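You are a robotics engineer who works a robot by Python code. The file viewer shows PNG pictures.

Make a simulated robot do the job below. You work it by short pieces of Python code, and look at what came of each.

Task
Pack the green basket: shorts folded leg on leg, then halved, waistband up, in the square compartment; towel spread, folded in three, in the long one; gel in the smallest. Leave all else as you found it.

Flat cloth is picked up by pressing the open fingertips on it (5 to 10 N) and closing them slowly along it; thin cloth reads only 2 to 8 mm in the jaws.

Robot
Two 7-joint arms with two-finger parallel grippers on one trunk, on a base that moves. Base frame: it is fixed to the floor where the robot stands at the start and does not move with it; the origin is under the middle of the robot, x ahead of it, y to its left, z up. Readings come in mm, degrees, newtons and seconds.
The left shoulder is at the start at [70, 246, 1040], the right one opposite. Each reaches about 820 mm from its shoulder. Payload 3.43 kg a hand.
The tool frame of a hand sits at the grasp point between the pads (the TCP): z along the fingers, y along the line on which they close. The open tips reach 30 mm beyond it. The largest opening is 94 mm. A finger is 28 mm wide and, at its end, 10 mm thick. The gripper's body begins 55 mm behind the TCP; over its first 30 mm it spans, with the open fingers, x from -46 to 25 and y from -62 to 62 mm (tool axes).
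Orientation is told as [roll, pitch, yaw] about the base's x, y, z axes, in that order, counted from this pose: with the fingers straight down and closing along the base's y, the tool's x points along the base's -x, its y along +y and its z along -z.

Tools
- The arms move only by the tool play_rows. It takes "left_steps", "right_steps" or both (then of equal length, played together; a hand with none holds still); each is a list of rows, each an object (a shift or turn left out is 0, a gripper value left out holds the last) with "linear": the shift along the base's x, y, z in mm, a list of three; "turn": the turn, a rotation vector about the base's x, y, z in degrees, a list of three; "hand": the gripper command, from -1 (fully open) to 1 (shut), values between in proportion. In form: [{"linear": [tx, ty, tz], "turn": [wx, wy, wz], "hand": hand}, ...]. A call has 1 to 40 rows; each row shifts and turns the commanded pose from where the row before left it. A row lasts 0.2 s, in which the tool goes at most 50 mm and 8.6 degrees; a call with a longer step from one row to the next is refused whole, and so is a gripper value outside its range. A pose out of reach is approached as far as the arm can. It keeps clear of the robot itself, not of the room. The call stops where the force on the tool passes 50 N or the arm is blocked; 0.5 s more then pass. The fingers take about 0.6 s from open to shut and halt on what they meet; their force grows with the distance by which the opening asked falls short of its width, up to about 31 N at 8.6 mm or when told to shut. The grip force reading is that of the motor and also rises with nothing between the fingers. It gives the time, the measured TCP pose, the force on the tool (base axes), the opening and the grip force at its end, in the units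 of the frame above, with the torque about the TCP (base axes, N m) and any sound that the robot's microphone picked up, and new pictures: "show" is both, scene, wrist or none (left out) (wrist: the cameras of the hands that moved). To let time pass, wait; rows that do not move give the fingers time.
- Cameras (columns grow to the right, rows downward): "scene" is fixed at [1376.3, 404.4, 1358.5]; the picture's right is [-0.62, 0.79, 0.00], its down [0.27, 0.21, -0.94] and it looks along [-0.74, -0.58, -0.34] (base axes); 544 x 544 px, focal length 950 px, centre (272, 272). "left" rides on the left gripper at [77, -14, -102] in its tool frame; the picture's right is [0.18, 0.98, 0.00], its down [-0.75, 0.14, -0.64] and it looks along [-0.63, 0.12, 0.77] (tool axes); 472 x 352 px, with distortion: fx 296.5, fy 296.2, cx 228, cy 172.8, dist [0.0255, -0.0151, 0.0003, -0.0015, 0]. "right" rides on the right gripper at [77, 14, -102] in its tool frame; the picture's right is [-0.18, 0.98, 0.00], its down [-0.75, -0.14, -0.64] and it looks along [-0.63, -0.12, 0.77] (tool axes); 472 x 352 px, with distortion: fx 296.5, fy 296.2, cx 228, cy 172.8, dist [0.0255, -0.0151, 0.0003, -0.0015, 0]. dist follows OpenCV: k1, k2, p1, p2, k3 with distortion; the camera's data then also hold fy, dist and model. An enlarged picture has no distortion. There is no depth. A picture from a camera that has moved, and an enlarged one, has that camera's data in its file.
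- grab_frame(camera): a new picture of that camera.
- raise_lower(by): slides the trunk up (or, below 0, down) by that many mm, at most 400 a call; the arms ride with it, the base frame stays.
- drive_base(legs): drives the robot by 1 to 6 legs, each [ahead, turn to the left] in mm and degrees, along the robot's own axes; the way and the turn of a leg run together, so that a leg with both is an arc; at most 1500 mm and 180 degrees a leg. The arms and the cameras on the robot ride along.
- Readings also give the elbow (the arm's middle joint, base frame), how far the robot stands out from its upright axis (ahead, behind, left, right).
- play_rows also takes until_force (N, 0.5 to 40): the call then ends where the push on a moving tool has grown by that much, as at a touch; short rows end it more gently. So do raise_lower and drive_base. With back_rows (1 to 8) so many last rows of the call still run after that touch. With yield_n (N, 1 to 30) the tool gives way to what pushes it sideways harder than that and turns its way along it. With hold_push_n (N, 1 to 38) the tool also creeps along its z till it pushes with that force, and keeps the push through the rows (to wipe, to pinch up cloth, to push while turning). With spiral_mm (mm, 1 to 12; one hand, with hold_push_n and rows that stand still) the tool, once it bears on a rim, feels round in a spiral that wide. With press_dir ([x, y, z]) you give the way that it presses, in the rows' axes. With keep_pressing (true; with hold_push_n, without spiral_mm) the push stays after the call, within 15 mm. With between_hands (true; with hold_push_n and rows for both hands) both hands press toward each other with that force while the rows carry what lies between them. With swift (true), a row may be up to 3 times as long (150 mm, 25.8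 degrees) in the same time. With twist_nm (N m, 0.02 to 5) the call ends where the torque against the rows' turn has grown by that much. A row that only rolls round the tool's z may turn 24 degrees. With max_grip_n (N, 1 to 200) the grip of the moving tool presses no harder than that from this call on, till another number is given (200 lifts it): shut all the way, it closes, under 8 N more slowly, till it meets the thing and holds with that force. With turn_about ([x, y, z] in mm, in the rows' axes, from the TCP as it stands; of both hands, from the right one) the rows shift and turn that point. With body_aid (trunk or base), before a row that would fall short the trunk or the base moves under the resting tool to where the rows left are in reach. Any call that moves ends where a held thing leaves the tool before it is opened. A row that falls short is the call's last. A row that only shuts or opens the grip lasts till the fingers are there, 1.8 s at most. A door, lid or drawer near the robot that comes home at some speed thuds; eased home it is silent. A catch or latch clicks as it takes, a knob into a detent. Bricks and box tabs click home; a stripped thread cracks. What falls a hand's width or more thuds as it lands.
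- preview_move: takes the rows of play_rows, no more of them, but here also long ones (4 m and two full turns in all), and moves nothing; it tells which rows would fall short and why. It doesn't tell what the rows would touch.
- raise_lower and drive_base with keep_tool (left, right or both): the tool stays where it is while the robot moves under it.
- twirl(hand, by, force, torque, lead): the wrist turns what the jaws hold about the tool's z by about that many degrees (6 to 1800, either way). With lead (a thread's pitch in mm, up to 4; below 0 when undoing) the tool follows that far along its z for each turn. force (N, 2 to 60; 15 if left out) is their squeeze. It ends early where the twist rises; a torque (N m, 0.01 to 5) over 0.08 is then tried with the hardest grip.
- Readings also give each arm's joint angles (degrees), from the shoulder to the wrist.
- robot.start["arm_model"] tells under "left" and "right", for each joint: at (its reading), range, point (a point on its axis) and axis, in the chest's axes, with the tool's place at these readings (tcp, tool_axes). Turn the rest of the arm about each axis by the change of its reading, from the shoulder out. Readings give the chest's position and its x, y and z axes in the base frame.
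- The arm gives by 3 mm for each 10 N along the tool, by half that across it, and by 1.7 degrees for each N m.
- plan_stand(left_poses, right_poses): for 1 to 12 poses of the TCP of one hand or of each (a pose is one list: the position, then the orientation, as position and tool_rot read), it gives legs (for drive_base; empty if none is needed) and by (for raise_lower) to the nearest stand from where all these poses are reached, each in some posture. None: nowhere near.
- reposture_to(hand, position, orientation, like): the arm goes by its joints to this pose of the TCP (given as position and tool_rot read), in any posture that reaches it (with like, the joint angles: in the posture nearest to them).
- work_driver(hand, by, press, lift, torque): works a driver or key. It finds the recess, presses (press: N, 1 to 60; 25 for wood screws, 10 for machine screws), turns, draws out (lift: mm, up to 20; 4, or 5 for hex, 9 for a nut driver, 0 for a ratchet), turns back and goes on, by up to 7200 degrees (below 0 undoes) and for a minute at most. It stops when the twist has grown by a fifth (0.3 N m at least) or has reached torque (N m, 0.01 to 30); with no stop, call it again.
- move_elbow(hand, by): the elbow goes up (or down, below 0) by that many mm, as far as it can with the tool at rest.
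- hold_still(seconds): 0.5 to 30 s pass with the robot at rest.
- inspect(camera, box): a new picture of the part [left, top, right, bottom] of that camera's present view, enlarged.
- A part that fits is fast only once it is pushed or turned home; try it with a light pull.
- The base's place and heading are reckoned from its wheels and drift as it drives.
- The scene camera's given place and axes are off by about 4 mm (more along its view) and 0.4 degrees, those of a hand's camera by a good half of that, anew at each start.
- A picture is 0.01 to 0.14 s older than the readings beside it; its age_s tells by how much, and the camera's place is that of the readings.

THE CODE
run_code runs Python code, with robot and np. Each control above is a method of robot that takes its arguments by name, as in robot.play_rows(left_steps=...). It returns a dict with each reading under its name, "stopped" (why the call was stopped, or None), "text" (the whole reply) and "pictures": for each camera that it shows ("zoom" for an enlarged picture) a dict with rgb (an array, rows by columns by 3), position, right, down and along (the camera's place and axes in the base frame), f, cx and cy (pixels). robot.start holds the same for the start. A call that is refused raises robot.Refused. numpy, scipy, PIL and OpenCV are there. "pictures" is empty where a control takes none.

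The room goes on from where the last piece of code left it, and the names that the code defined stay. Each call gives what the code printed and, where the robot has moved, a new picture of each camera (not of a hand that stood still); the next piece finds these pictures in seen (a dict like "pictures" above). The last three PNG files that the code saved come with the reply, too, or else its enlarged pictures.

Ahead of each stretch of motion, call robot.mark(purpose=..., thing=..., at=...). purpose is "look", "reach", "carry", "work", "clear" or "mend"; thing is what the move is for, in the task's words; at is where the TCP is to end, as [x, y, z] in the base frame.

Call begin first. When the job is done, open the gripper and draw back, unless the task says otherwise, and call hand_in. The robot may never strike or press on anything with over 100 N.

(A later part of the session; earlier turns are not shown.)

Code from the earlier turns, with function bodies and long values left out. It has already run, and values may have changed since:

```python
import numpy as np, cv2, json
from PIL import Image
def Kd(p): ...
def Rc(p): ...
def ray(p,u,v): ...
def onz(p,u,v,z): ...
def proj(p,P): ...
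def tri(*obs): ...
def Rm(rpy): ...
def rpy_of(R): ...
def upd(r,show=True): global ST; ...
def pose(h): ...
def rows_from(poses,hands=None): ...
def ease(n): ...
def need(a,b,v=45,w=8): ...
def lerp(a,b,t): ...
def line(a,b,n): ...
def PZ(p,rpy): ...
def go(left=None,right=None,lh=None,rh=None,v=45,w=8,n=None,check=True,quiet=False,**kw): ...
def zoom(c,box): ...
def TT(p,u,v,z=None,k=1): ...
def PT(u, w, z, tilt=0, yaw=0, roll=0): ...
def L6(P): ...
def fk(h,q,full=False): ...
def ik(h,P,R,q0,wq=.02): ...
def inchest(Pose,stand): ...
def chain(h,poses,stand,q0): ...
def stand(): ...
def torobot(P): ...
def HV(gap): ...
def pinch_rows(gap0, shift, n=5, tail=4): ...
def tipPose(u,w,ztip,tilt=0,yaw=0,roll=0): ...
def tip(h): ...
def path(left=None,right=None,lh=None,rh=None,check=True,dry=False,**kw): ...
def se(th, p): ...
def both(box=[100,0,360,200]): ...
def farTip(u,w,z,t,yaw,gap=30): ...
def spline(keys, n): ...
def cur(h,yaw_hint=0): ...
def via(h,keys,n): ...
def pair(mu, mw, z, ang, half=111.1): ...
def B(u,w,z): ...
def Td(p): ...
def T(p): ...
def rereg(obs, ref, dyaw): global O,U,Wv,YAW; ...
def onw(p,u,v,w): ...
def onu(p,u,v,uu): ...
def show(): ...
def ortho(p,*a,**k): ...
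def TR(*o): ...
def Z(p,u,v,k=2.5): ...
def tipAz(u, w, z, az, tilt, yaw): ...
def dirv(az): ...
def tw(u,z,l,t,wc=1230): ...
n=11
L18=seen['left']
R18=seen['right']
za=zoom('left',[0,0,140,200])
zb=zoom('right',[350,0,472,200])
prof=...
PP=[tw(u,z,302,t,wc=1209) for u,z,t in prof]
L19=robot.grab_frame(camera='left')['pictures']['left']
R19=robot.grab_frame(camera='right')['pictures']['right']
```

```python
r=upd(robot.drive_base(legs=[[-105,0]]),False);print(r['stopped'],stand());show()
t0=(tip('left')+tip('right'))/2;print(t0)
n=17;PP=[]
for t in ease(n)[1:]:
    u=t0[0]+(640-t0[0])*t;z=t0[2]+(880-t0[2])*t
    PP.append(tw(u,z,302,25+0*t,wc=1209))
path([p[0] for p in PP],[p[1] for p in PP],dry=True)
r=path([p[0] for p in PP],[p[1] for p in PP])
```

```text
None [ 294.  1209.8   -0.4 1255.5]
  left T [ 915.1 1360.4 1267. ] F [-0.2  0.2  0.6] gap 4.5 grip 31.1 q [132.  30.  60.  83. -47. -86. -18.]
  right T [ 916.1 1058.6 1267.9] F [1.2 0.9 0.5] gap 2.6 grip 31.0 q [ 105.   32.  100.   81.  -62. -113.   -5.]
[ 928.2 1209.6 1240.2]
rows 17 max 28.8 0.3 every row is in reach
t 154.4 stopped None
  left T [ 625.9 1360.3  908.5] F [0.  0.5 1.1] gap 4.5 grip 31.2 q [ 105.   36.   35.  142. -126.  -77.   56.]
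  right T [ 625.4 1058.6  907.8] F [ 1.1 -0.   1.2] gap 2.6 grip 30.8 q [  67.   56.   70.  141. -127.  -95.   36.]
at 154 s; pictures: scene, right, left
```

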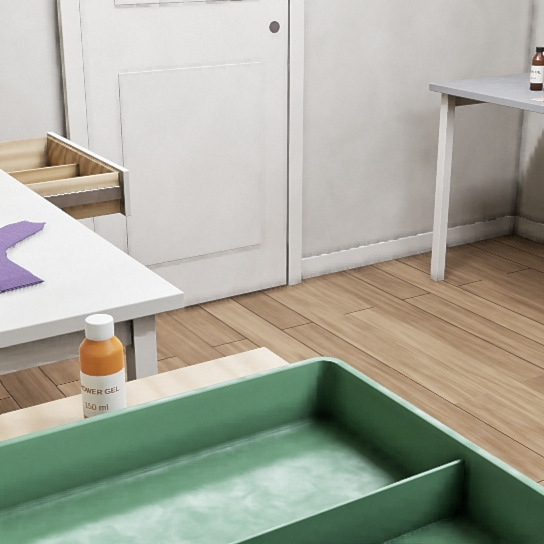

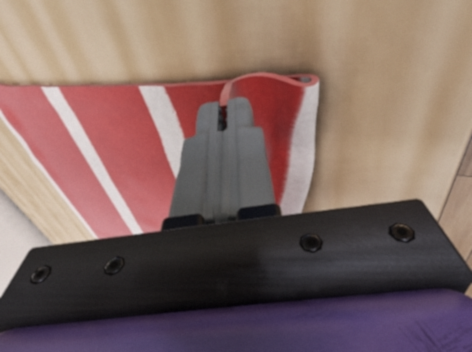

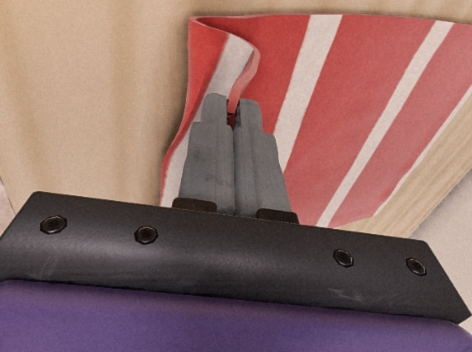

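```python
L20=seen['left'];R20=seen['right']
ortho(L20,500,1200,950,1450,z=804,sc=1.3,grid=50,name='o1.png');ortho(R20,500,1200,950,1450,z=804,sc=1.3,grid=50,name='o2.png')
```

```text
at 154 s; pictures: o1.png, o2.png
```

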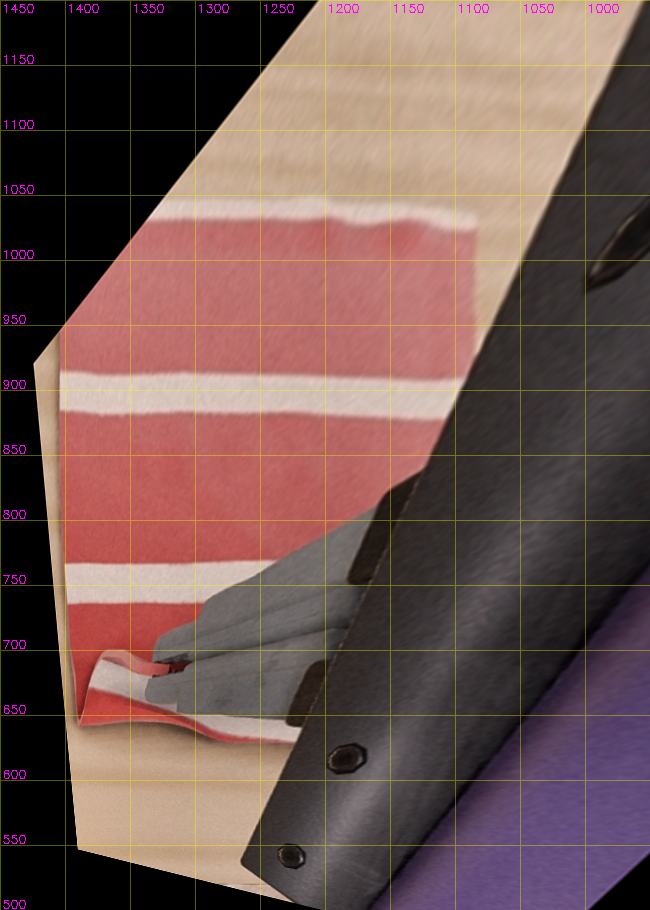

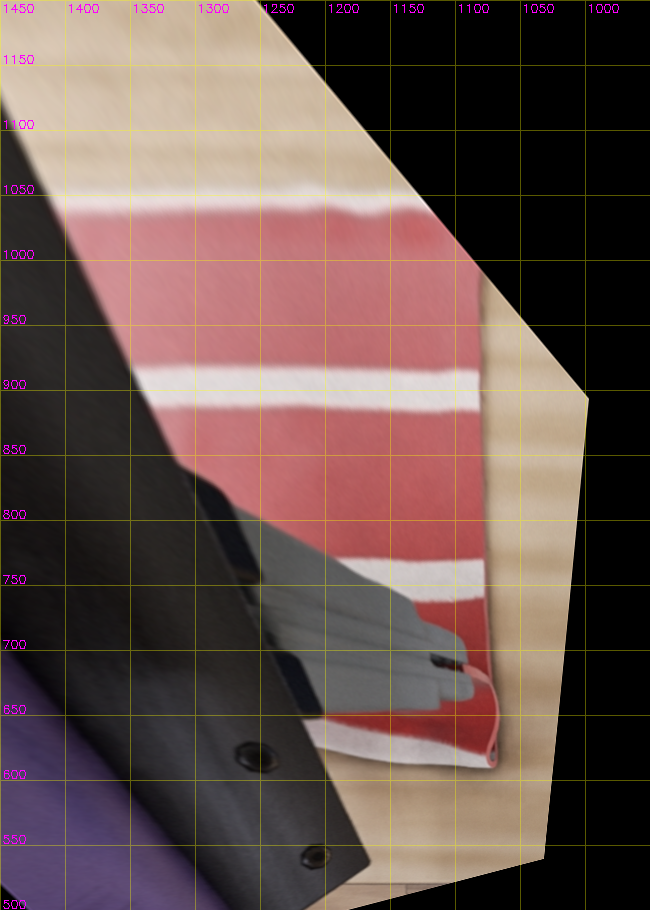

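```python
za=zoom('left',[340,120,472,240]);zb=zoom('right',[0,130,130,250]);zc=zoom('left',[390,30,472,170])
Image.fromarray(za['rgb']).resize((944,704),Image.LANCZOS).save('z1.png');Image.fromarray(zb['rgb']).resize((944,704),Image.LANCZOS).save('z2.png')
Image.fromarray(np.clip(R19['rgb'][0:110,230:340].astype(float)*1.6,0,255).astype(np.uint8)).resize((770,770),Image.LANCZOS).save('z3.png')
```

```text
at 154 s; pictures: z1.png, z2.png, z3.png
```

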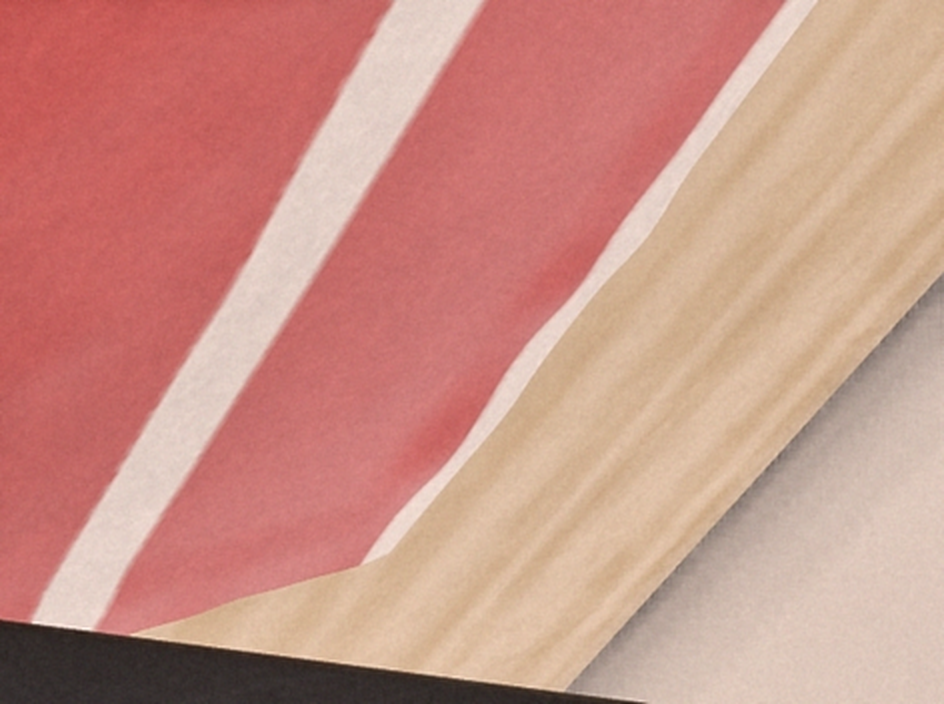

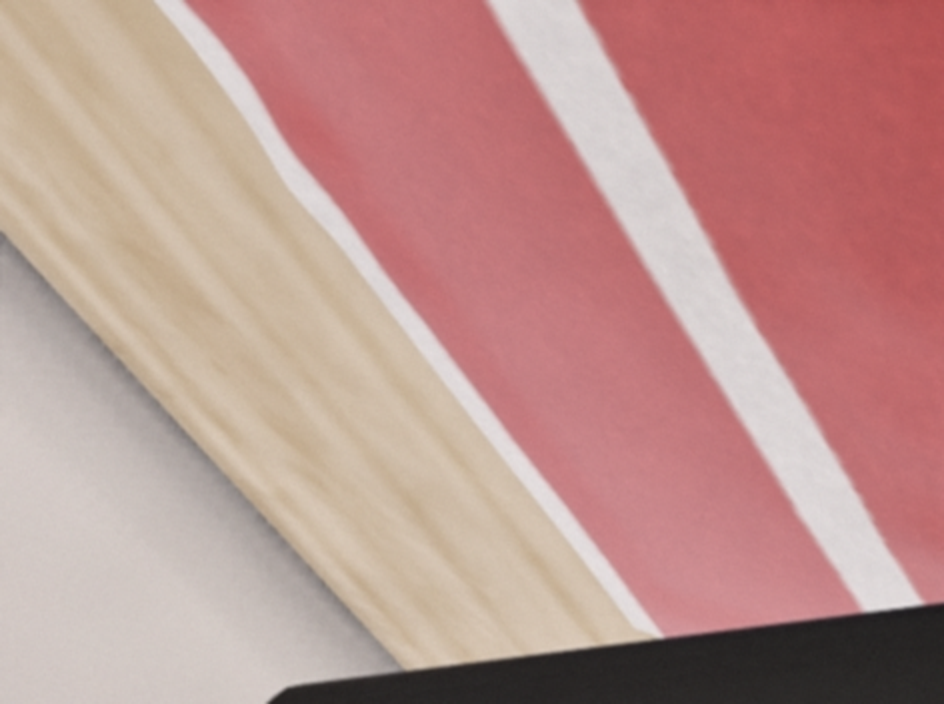

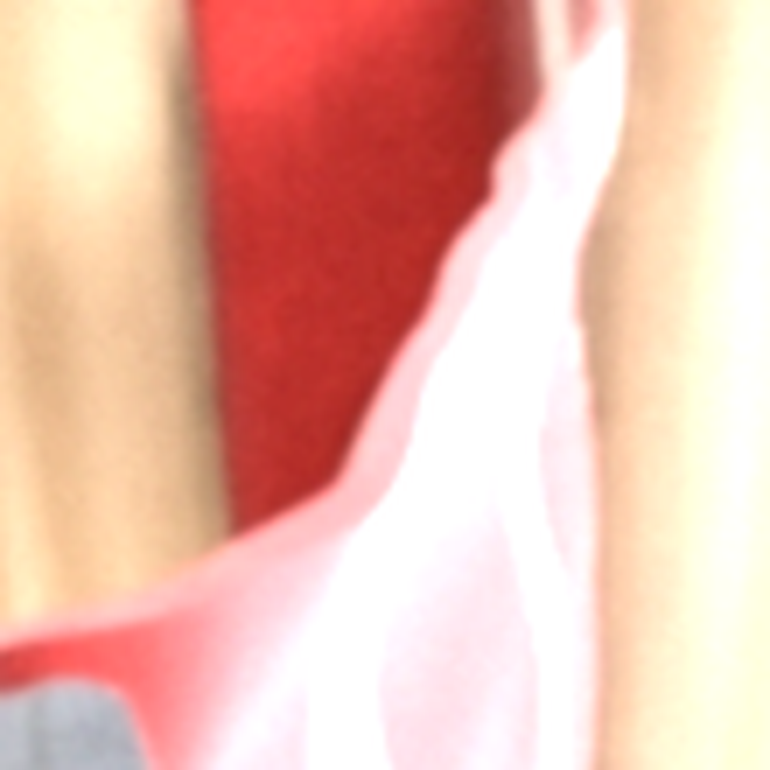

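```python
robot.mark(purpose='work',thing='towel',at=[float(x) for x in B(505,1370,840)])
r=upd(robot.drive_base(legs=[[-95,0]]),False);print(r['stopped'],stand());show()
t0=(tip('left')+tip('right'))/2;print(t0)
seq=[(541,872,25,1212),(534,856,26,1215),(528,838,27,1218),(523,823,28,1219),(521,814,28,1220)]
PP=[tw(u,z,301,t,wc=wc) for u,z,t,wc in seq]
r=path([p[0] for p in PP],[p[1] for p in PP])
```

```text
None [ 200.8 1211.7   -0.4 1254.5]
  left T [ 530.3 1360.9  907.9] F [-0.7  0.6  0.3] gap 4.5 grip 31.3 q [ 105.   36.   35.  142. -126.  -77.   56.]
  right T [ 529.6 1059.4  907.5] F [1.1 0.1 0.5] gap 2.6 grip 31.7 q [  67.   56.   70.  141. -127.  -95.   36.]
[ 542.7 1210.2  880.5]
t 157.7 stopped None
  left T [ 505.6 1370.3  841.4] F [-0.7  0.8  0.9] gap 4.5 grip 31.1 q [  91.   33.   31.  135. -142.  -82.   67.]
  right T [ 505.7 1069.4  841.7] F [ 1.4 -0.8  2.6] gap 2.6 grip 31.1 q [  58.   50.   64.  133. -143.  -93.   42.]
at 158 s; pictures: scene, right, left
```

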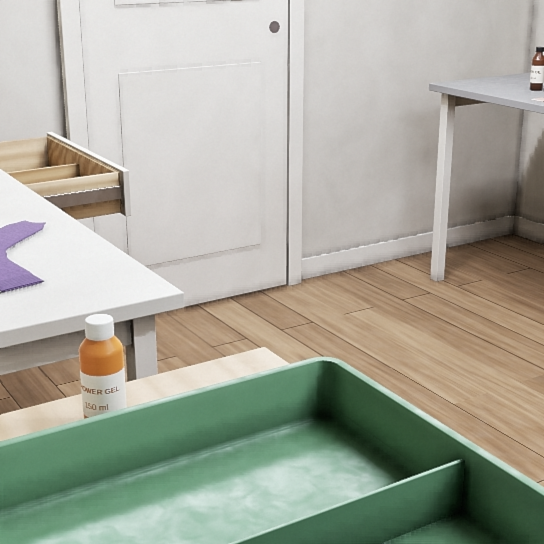

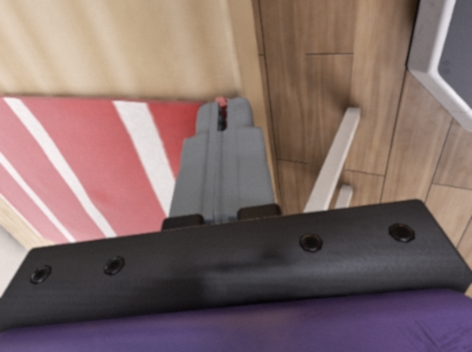

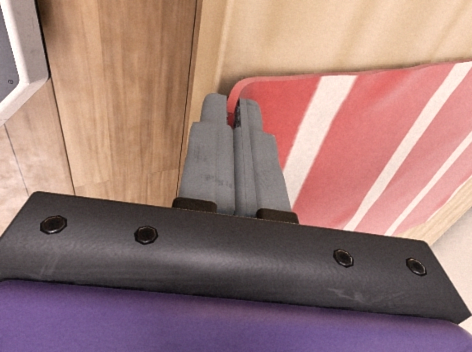

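```python
L21=seen['left'];R21=seen['right']
ortho(L21,440,1100,1000,1450,z=804,sc=1.3,grid=50,name='o1.png');ortho(R21,440,1100,1000,1450,z=804,sc=1.3,grid=50,name='o2.png')
za,zb=both([140,40,340,190]);print(tip('left'),tip('right'))
```

```text
[ 519.8 1370.2  814.9] [ 519.9 1069.4  815.2]
at 158 s; pictures: o1.png, o2.png, z1.png
```

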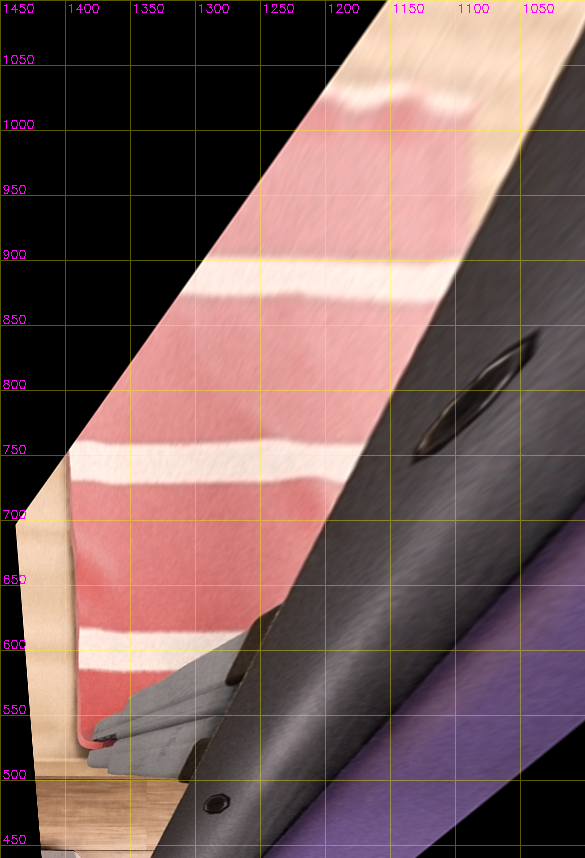

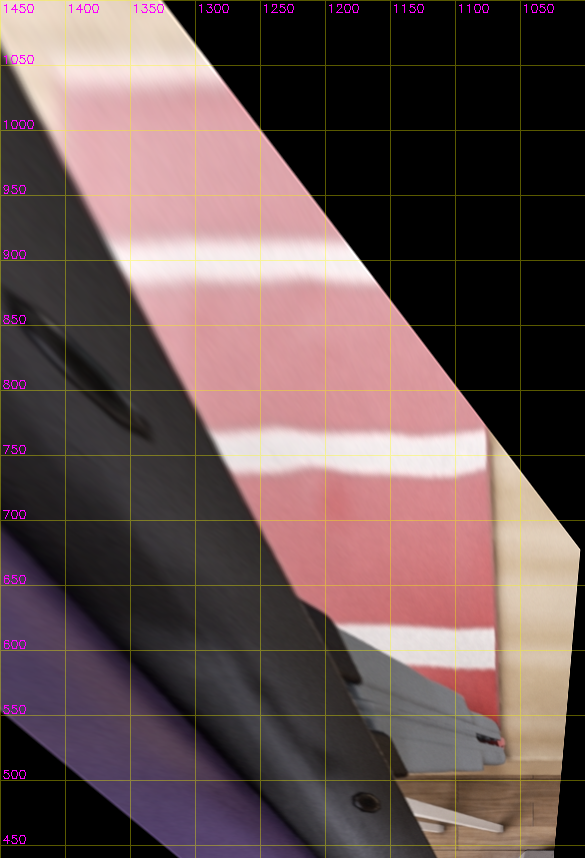

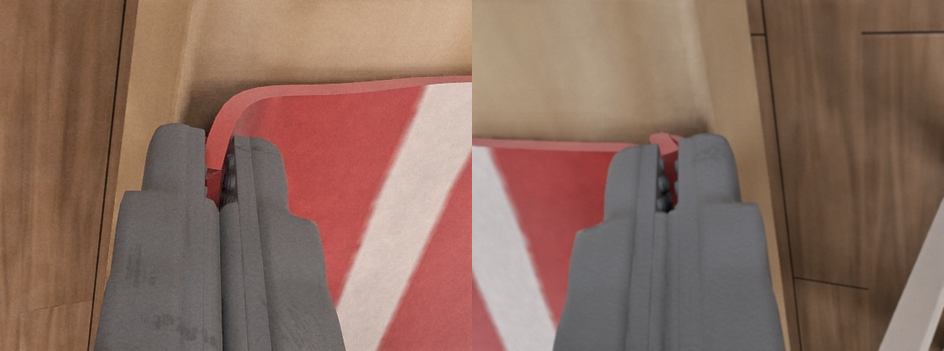

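```python
seq=[(520,817,28,16,0),(520,820,28,34,0),(513,829,26,40,0),(507,848,22,44,0),(512,876,17,50,.05),(535,908,12,60,.15),(570,938,8,70,.3),(608,965,4,80,.48),(645,990,1,90,.66),(680,1010,0,94,.83),(705,1022,0,94,.95),(715,1026,0,94,1)]
Lp=[tipAz(u,1370+35*k,z,0,t,-90) for u,z,t,g,k in seq];Rp=[tipAz(u,1069+5*k,z,0,t,90) for u,z,t,g,k in seq];hv=[HV(x[3]) for x in seq]
robot.mark(purpose='clear',thing='towel',at=[float(x) for x in Lp[-1][0]])
r=path(Lp,Rp,hv,hv)
L22=robot.grab_frame(camera='left')['pictures']['left'];R22=robot.grab_frame(camera='right')['pictures']['right']
ortho(L22,440,1120,1000,1480,z=804,sc=1.3,grid=50,name='o1.png');ortho(R22,440,1120,1000,1480,z=804,sc=1.3,grid=50,name='o2.png')
```

```text
t 160.5 stopped None
  left T [ 714.6 1405.5 1055.6] F [ 0.5  0.4 -0.4] gap 93.4 grip 0.0 q [124.  38.  45. 101. -44. -78. -21.]
  right T [ 714.9 1074.1 1055.5] F [0.4 0.5 0.3] gap 93.4 grip 0.1 q [  89.   38.   90.   97.  -56. -108.    3.]
at 160 s; pictures: scene, right, left, o1.png, o2.png
```

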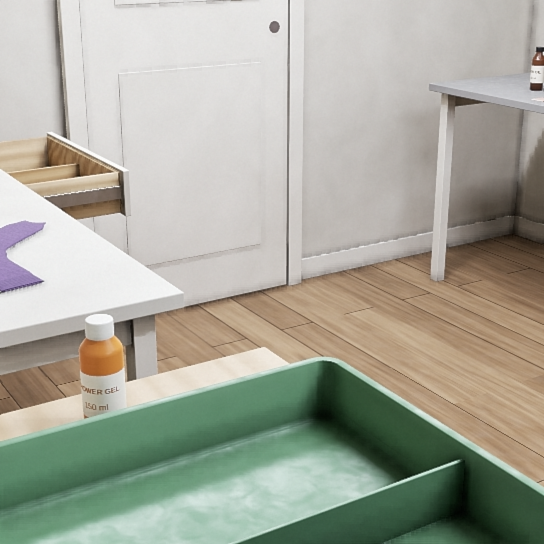

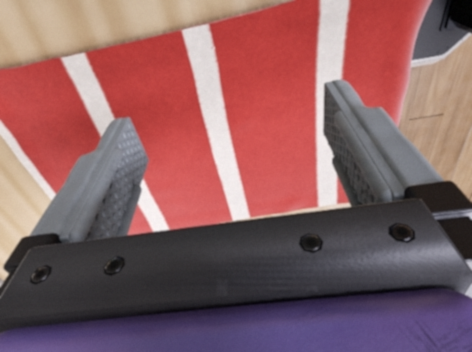

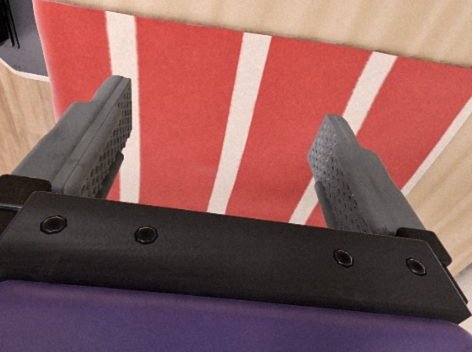

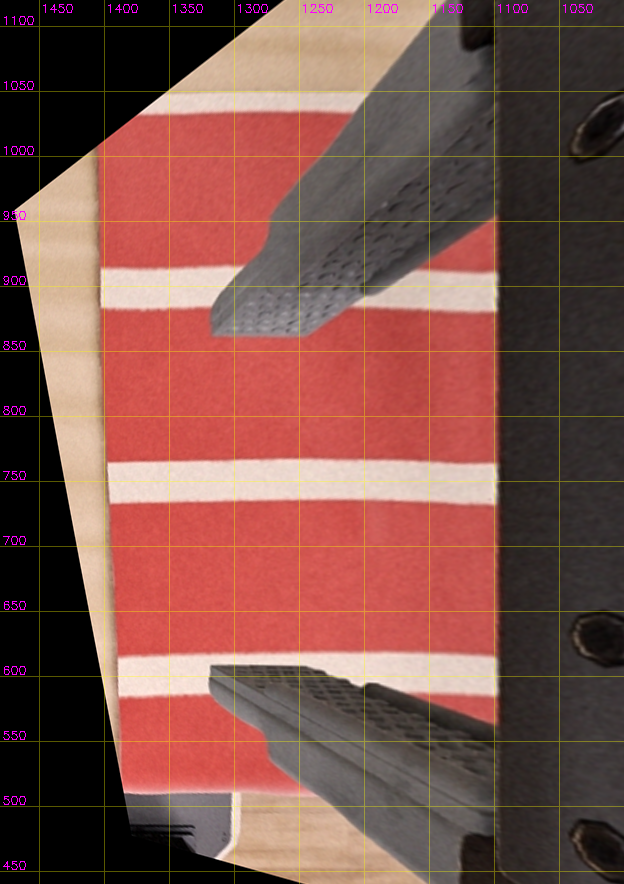

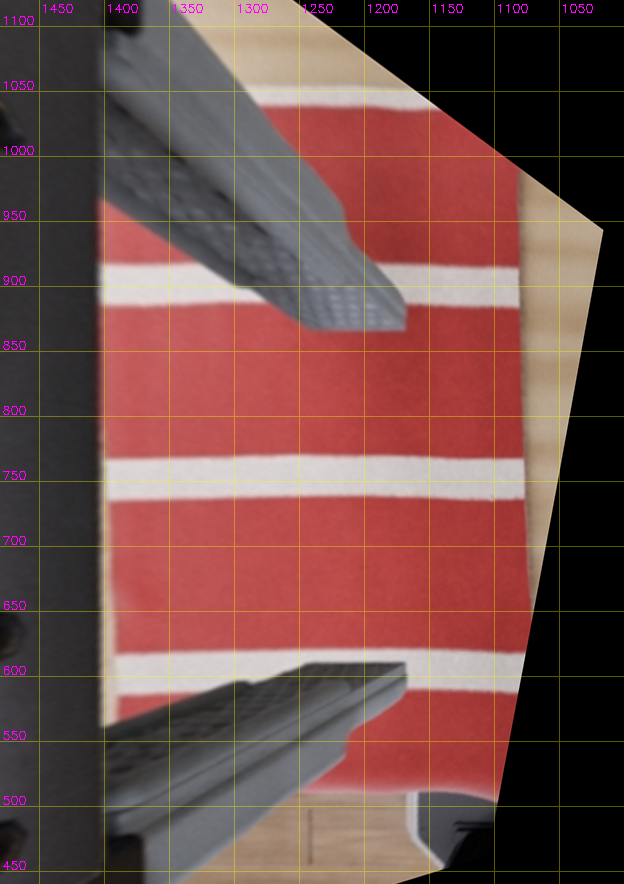

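```python
robot.mark(purpose='reach',thing='towel',at=[float(x) for x in B(1035,1388,833)])
r=upd(robot.drive_base(legs=[[232,0]]),False);print(r['stopped'],stand());show()
r=go(left=tipAz(1033,1388,880,0,-4,-90),right=tipAz(1030,1100,880,0,-4,90),lh=HV(48),rh=HV(48),v=35,quiet=True);show()
za,zb=both([130,0,370,180])
L23=robot.grab_frame(camera='left')['pictures']['left'];R23=robot.grab_frame(camera='right')['pictures']['right']
ortho(L23,940,1120,1280,1450,z=804,sc=4,grid=20,name='o1.png');ortho(R23,940,1120,1040,1210,z=804,sc=4,grid=20,name='o2.png')
```

```text
None [ 437.4 1207.4   -0.4 1255.5]
  left T [ 947.9 1402.4 1056.8] F [-0.3  0.2  0.1] gap 93.4 grip 0.1 q [124.  38.  45. 101. -44. -78. -21.]
  right T [ 947.3 1071.3 1055.9] F [0.1 0.  0.5] gap 93.4 grip 0.1 q [  89.   38.   90.   97.  -56. -108.    3.]
  left T [1035.1 1388.3  909.1] F [-0.6  1.   0.3] gap 48.0 grip 0.1 q [ 95.  20.  50.  61. -42. -74. -37.]
  right T [1032.4 1100.   909.3] F [-0.1  0.4  0.4] gap 47.4 grip 0.2 q [ 74.  15.  90.  54. -68. -97. -21.]
at 165 s; pictures: scene, right, left, z1.png, o1.png, o2.png
```

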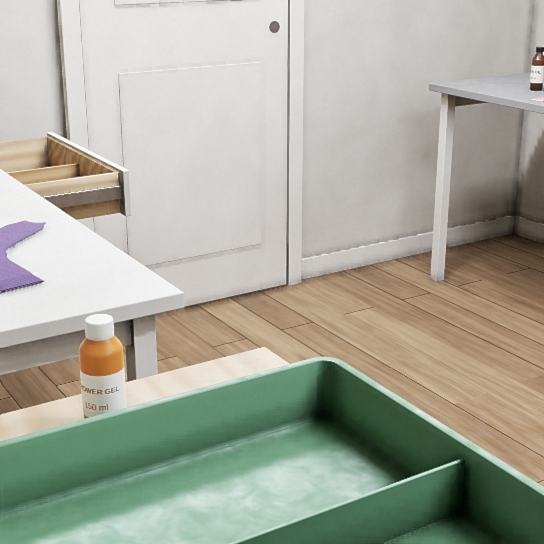

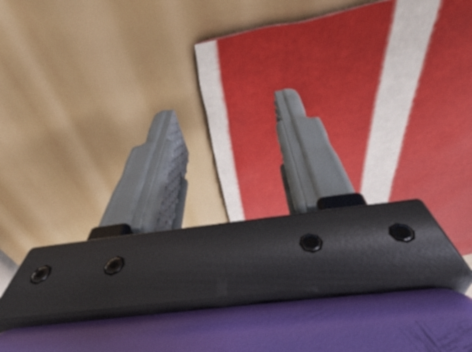

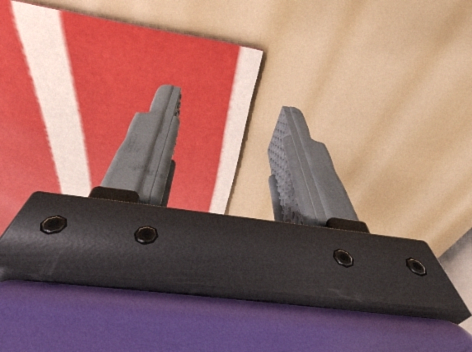

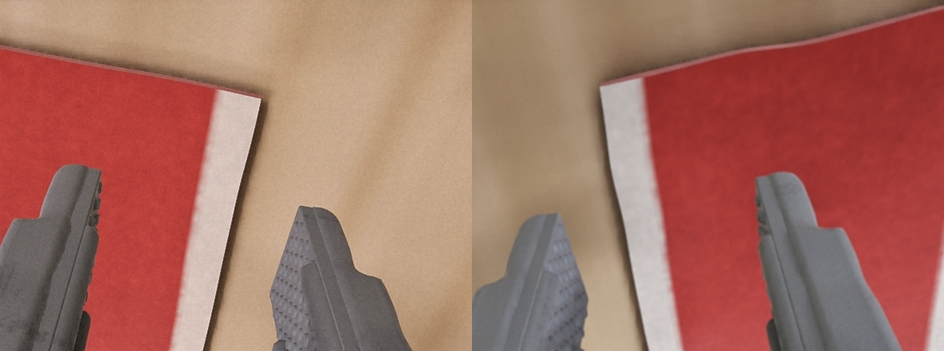

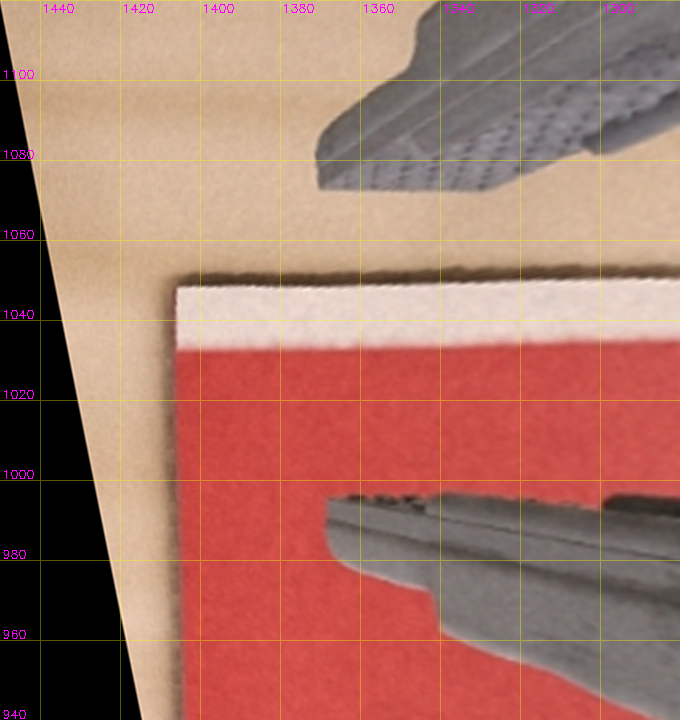

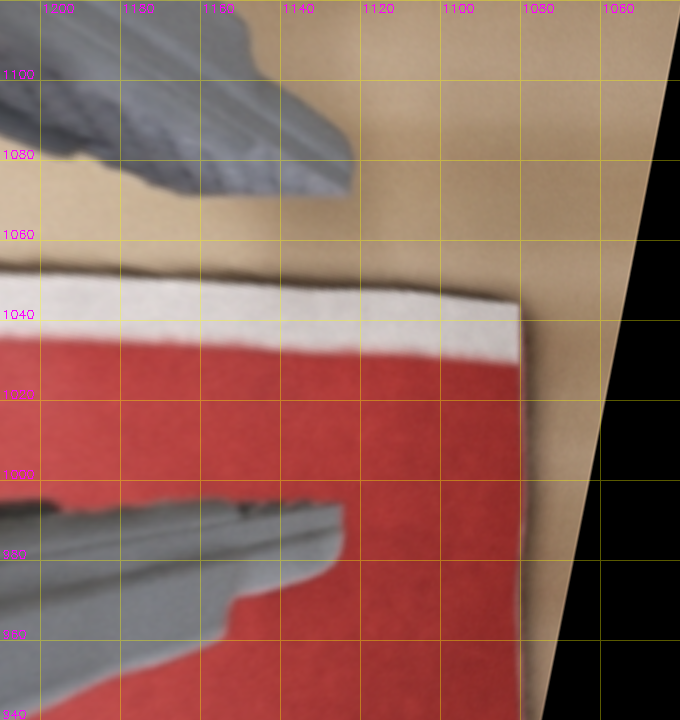

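```python
r=go(left=tipAz(1030.5,1387,808,0,-4,-90),right=tipAz(1028,1099,808,0,-4,90),lh=HV(46),rh=HV(46),v=25,quiet=True);show()
robot.mark(purpose='work',thing='towel',at=[float(x) for x in B(1012,1387,833)])
def edge_rows(az,gap=46,shift=17,turn=.8,pre=5):
    rw=pinch_rows(gap,shift*dirv(az),n=6,tail=3);ax=-dirv(az+90)
    for x in rw[:6]: x['turn']=[float(a) for a in ax*turn]
    return [{}]*pre+rw
rw=edge_rows(180)
r=upd(robot.play_rows(left_steps=rw,right_steps=rw,hold_push_n=8),False);print(r['stopped']);show();print(tip('left'),tip('right'))
za,zb=both([150,50,310,170])
```

```text
left T [1032.7 1386.5  837.6] F [0.9 0.  0.9] gap 44.8 grip 0.0 q [ 85.  15.  48.  51. -42. -68. -43.]
  right T [1030.2 1099.2  838. ] F [-0.1  0.4  0.7] gap 47.4 grip 0.0 q [ 68.   9.  88.  43. -74. -88. -30.]
None
  left T [1016.7 1386.4  832. ] F [0.8 0.3 7.3] gap 6.4 grip 12.1 q [ 84.  14.  49.  49. -38. -73. -43.]
  right T [1013.  1098.9  832.2] F [2.  0.4 6.1] gap 6.7 grip 12.3 q [ 67.   8.  88.  41. -69. -92. -30.]
[1012.1 1386.3  802.4] [1008.4 1099.   802.5]
at 170 s; pictures: scene, right, left, z1.png
```

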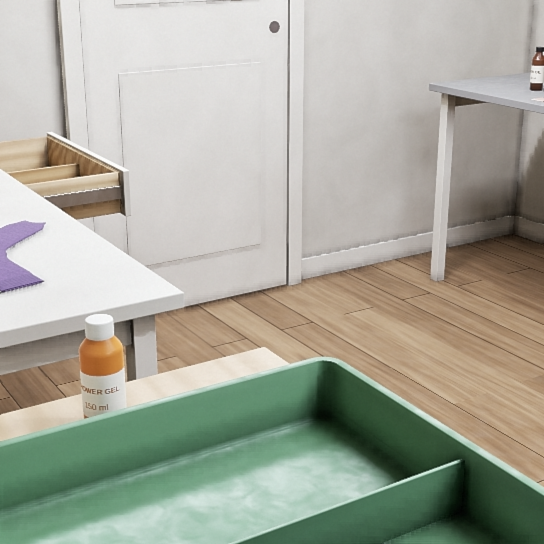

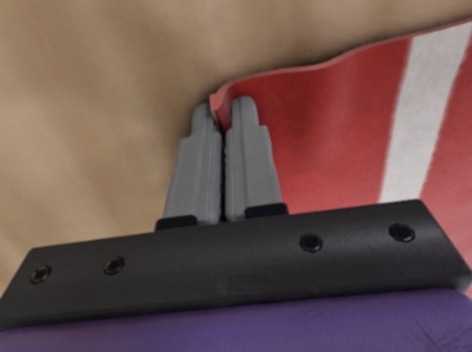

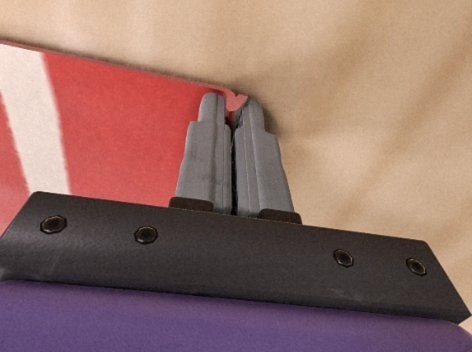

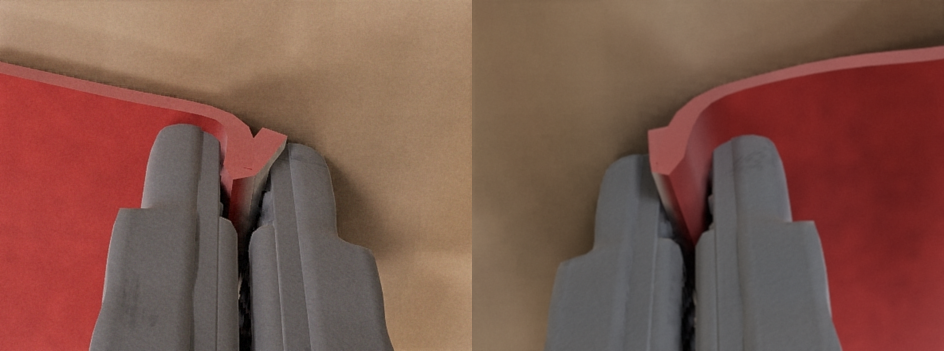

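```python
seq=[(2,808,-8),(10,813,-4),(22,814,0),(36,814,4),(50,814,8),(62,814,11),(69,815,12),(70,819,12),(66,832,12),(58,850,12),(46,868,12),(30,884,12),(10,896,12),(-12,902,12),(-32,902,12),(-44,900,12)]
Lp=[tipAz(1012+a,1386.5,z,0,t,-90) for a,z,t in seq];Rp=[tipAz(1008.5+a,1099,z,0,t,90) for a,z,t in seq]
robot.mark(purpose='work',thing='towel',at=[float(x) for x in B(775,1378,845)])
r=path(Lp,Rp)
if r is not None:
    r=upd(robot.drive_base(legs=[[-130,0]]),False);print(r['stopped'],stand());show();print(tip('left'),tip('right'))
    L24=robot.grab_frame(camera='left')['pictures']['left'];R24=robot.grab_frame(camera='right')['pictures']['right']
    ortho(L24,480,1050,1000,1480,z=804,sc=1.3,grid=50,name='o1.png');ortho(R24,480,1050,1000,1480,z=804,sc=1.3,grid=50,name='o2.png')
```

```text
t 173.4 stopped None
  left T [ 960.4 1386.7  925.2] F [0.1 0.9 0.9] gap 4.5 grip 30.9 q [116.  25.  31. 101. -73. -42. -12.]
  right T [ 958.  1098.9  925.4] F [0.6 0.  0.7] gap 4.8 grip 30.5 q [ 79.  34.  80.  96. -88. -84.   2.]
None [ 301.6 1208.6   -0.2 1256.1]
  left T [ 829.  1389.9  924.5] F [-0.6  1.2  0.1] gap 4.5 grip 31.1 q [116.  25.  31. 101. -73. -42. -12.]
  right T [ 828.3 1102.2  924.8] F [ 0.9 -0.2  0.5] gap 4.8 grip 31.1 q [ 79.  34.  80.  96. -88. -84.   2.]
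[ 835.1 1390.   895.1] [ 834.3 1102.1  895.4]
at 175 s; pictures: scene, right, left, o1.png, o2.png
```

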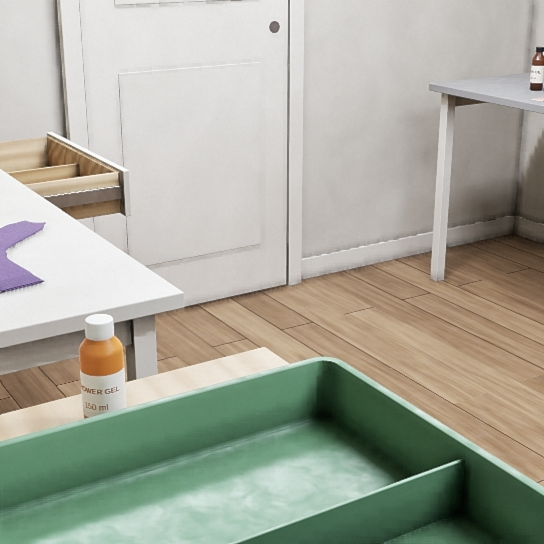

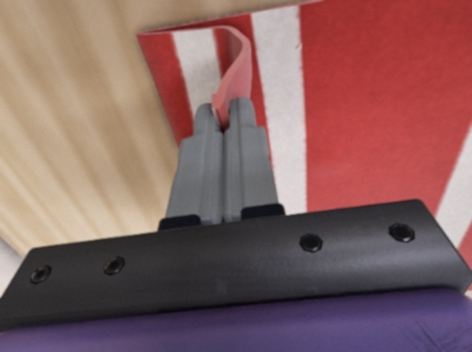

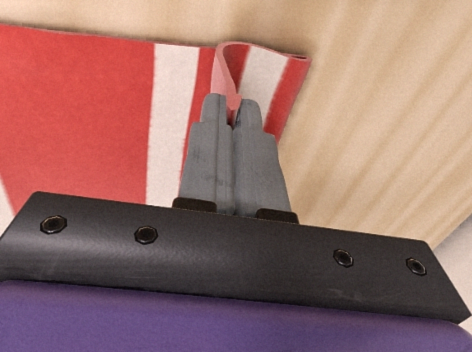

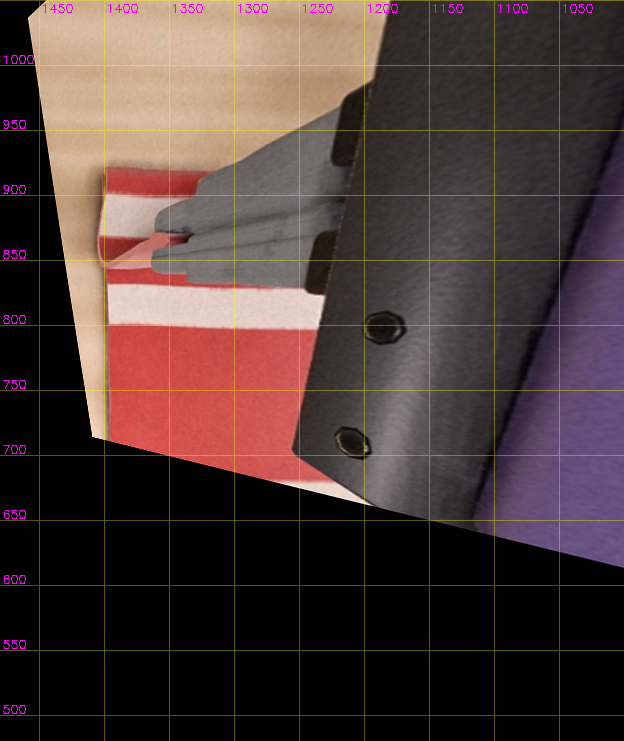

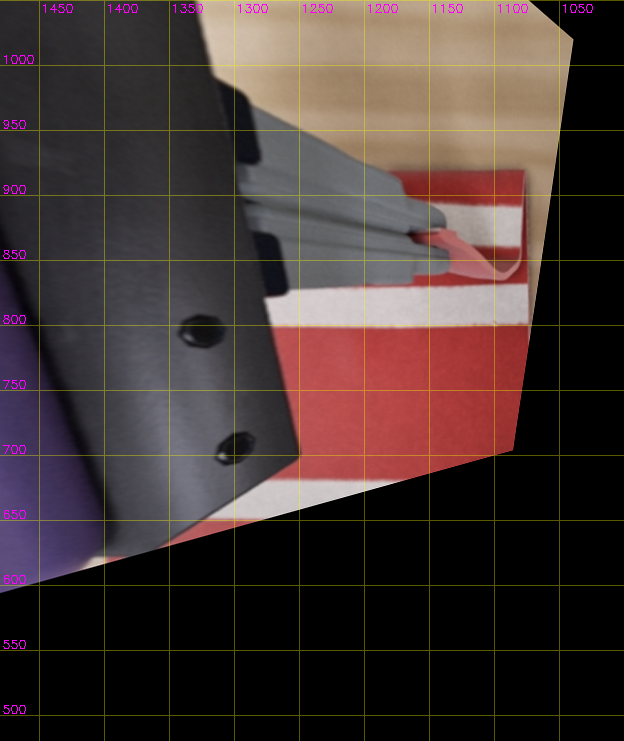

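```python
seq=[(830,889,15,0,.1),(820,877,20,0,.25),(808,863,26,0,.45),(796,849,32,0,.65),(785,835,37,0,.85),(776,823,41,0,1),(772,817,43,0,1),(771,816,43,0,1),(775,820,43,16,1),(780,825,42,30,1),(775,825,38,30,1),(765,824,32,30,1),(754,823,26,30,1),(745,823,21,30,1)]
Lp=[tipAz(u+.5,1390-11.5*k,z,0,t,-90) for u,z,t,g,k in seq];Rp=[tipAz(u-.5,1102-11*k,z,0,t,90) for u,z,t,g,k in seq];hv=[HV(x[3]) for x in seq]
robot.mark(purpose='work',thing='towel',at=[float(x) for x in Lp[7][0]])
r=path(Lp,Rp,hv,hv)
za,zb=both([130,20,370,200])
```

```text
t 178.7 stopped None
  left T [ 733.7 1378.7  851.5] F [-0.2  0.9  0.6] gap 30.1 grip 0.1 q [ 107.   24.   27.  117. -126.  -46.   41.]
  right T [ 732.  1090.7  851.8] F [ 0.9 -0.5  0.9] gap 30.4 grip 0.1 q [  70.   41.   71.  114. -119.  -79.   23.]
at 179 s; pictures: scene, right, left, z1.png
```

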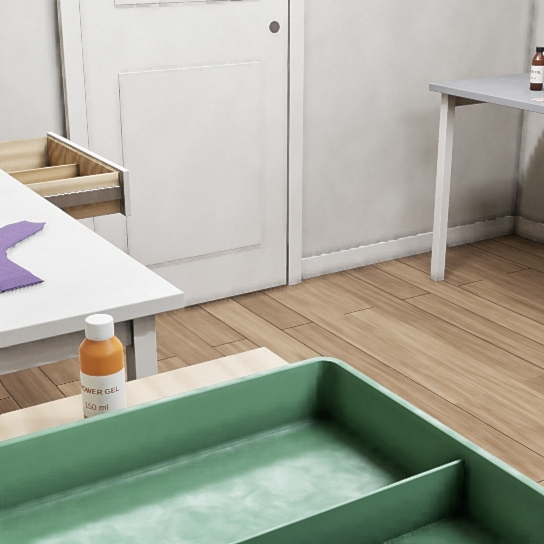

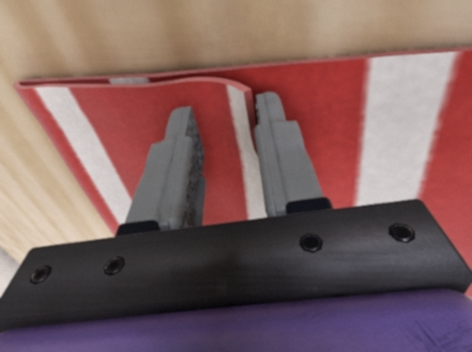

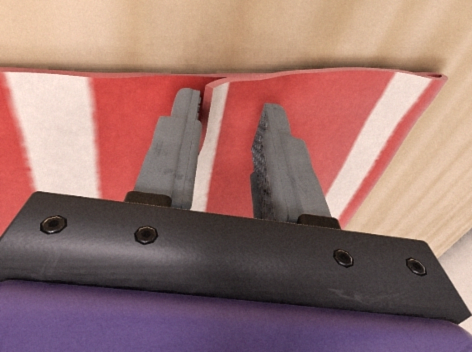

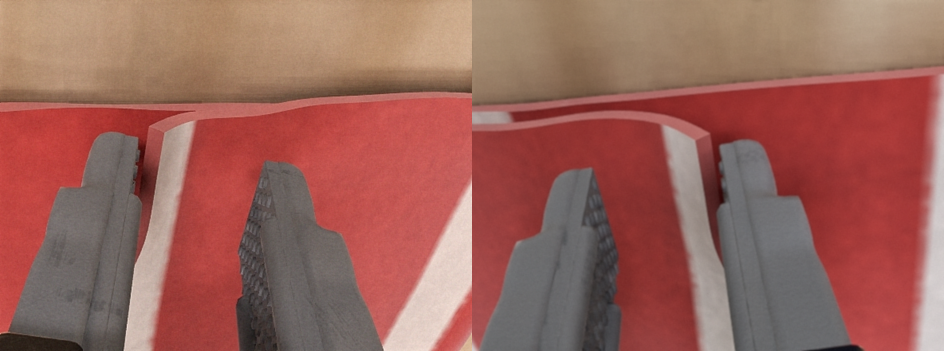

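```python
seq=[(738,829,18),(722,843,14),(698,856,10),(668,864,6),(636,866,2),(606,864,-1),(582,859,-2),(567,853,-2),(562,850,-2)]
k=np.linspace(0,1,len(seq)+1)[1:]
Lp=[tipAz(u,1378.5-12*a,z,0,t,-90) for (u,z,t),a in zip(seq,k)];Rp=[tipAz(u,1091-9*a,z,0,t,90) for (u,z,t),a in zip(seq,k)]
robot.mark(purpose='reach',thing='towel',at=[float(x) for x in B(558,1366,833)])
r=path(Lp,Rp,HV(46),HV(46))
L25=robot.grab_frame(camera='left')['pictures']['left'];R25=robot.grab_frame(camera='right')['pictures']['right']
ortho(L25,480,760,1240,1430,z=804,sc=3,grid=20,name='o1.png');ortho(R25,480,760,1020,1210,z=804,sc=3,grid=20,name='o2.png')
```

```text
t 181.1 stopped None
  left T [ 563.5 1366.7  880.2] F [0.4 0.7 0.2] gap 46.1 grip 0.1 q [ 115.   20.   24.  138. -106.  -40.   37.]
  right T [ 563.7 1082.2  879.4] F [ 0.1 -0.2  0.5] gap 46.4 grip 0.1 q [ 73.  48.  66. 135. -98. -87.  29.]
at 181 s; pictures: scene, right, left, o1.png, o2.png
```

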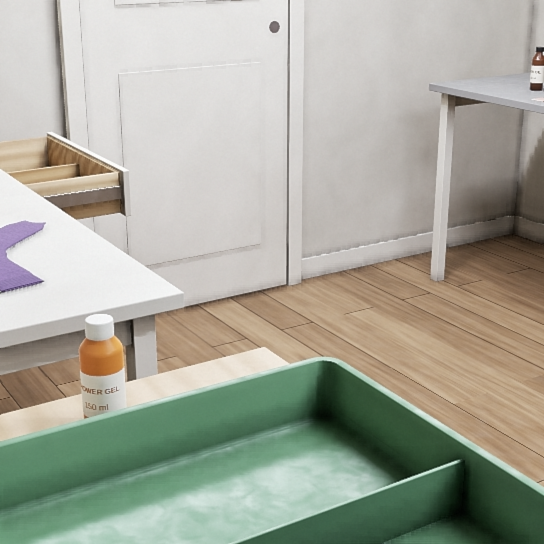

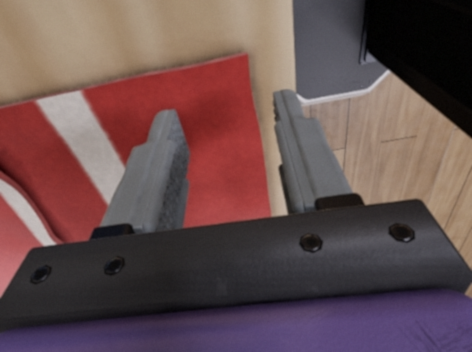

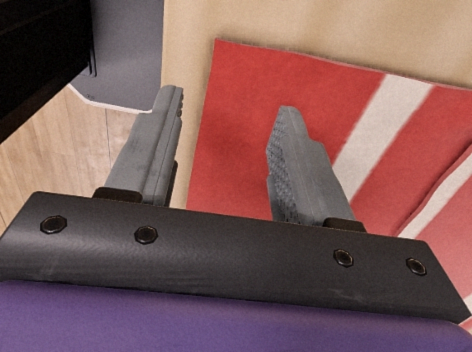

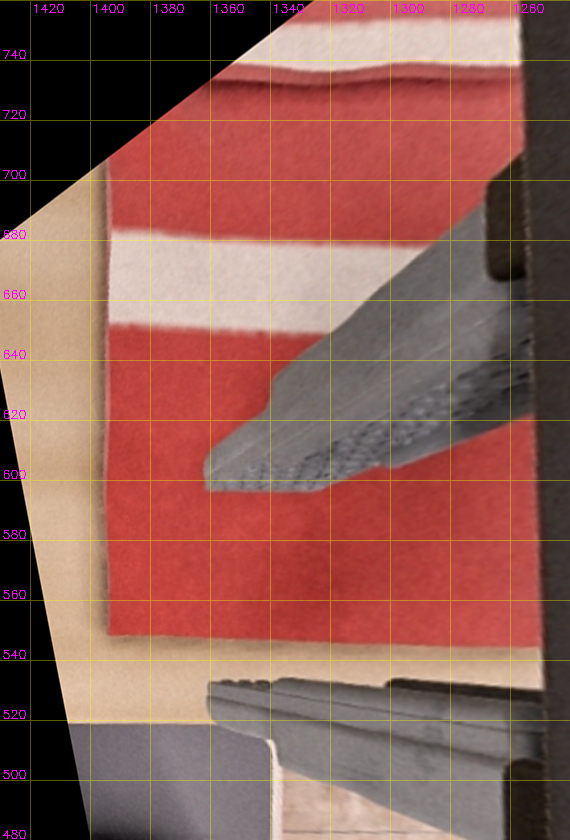

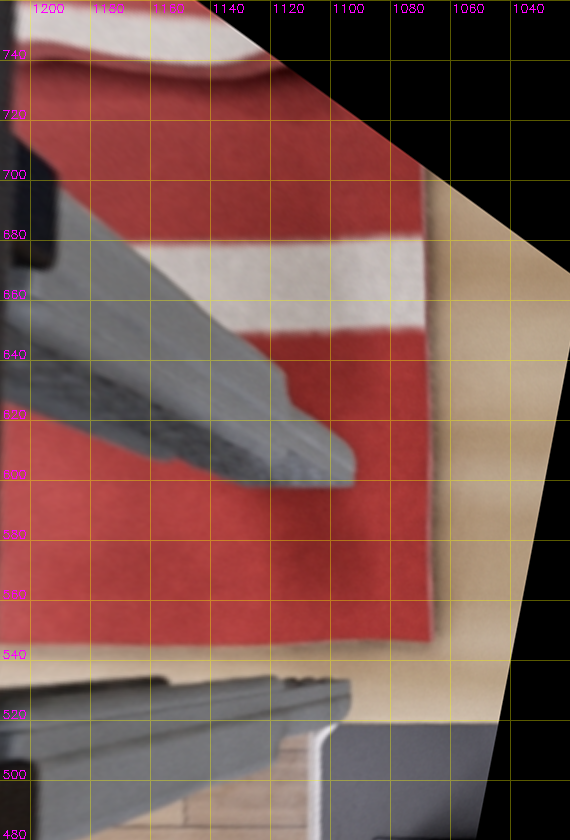

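```python
r=go(left=tipAz(565,1375,808,0,4,-90),right=tipAz(564,1086,808,0,4,90),v=20,quiet=True);show()
robot.mark(purpose='work',thing='towel',at=[float(x) for x in B(580,1375,833)])
rw=edge_rows(0)
r=upd(robot.play_rows(left_steps=rw,right_steps=rw,hold_push_n=8),False);print(r['stopped']);show();print(tip('left'),tip('right'))
za,zb=both([150,50,310,170])
```

```text
left T [ 562.4 1374.7  837.9] F [-0.5  0.4  1.2] gap 46.1 grip 0.1 q [ 104.   22.   24.  134. -124.  -50.   51.]
  right T [ 561.5 1085.9  838.1] F [0.  0.  0.9] gap 46.4 grip 0.0 q [  66.   45.   63.  131. -114.  -86.   35.]
None
  left T [ 578.  1374.8  832.1] F [-2.7  2.2  6.1] gap 4.8 grip 30.8 q [ 102.   23.   24.  133. -129.  -54.   55.]
  right T [ 577.  1086.9  832. ] F [-1.5 -0.8  7.2] gap 6.4 grip 10.8 q [  66.   44.   62.  130. -119.  -86.   36.]
[ 582.6 1374.9  802.5] [ 581.7 1086.8  802.4]
at 186 s; pictures: scene, right, left, z1.png
```

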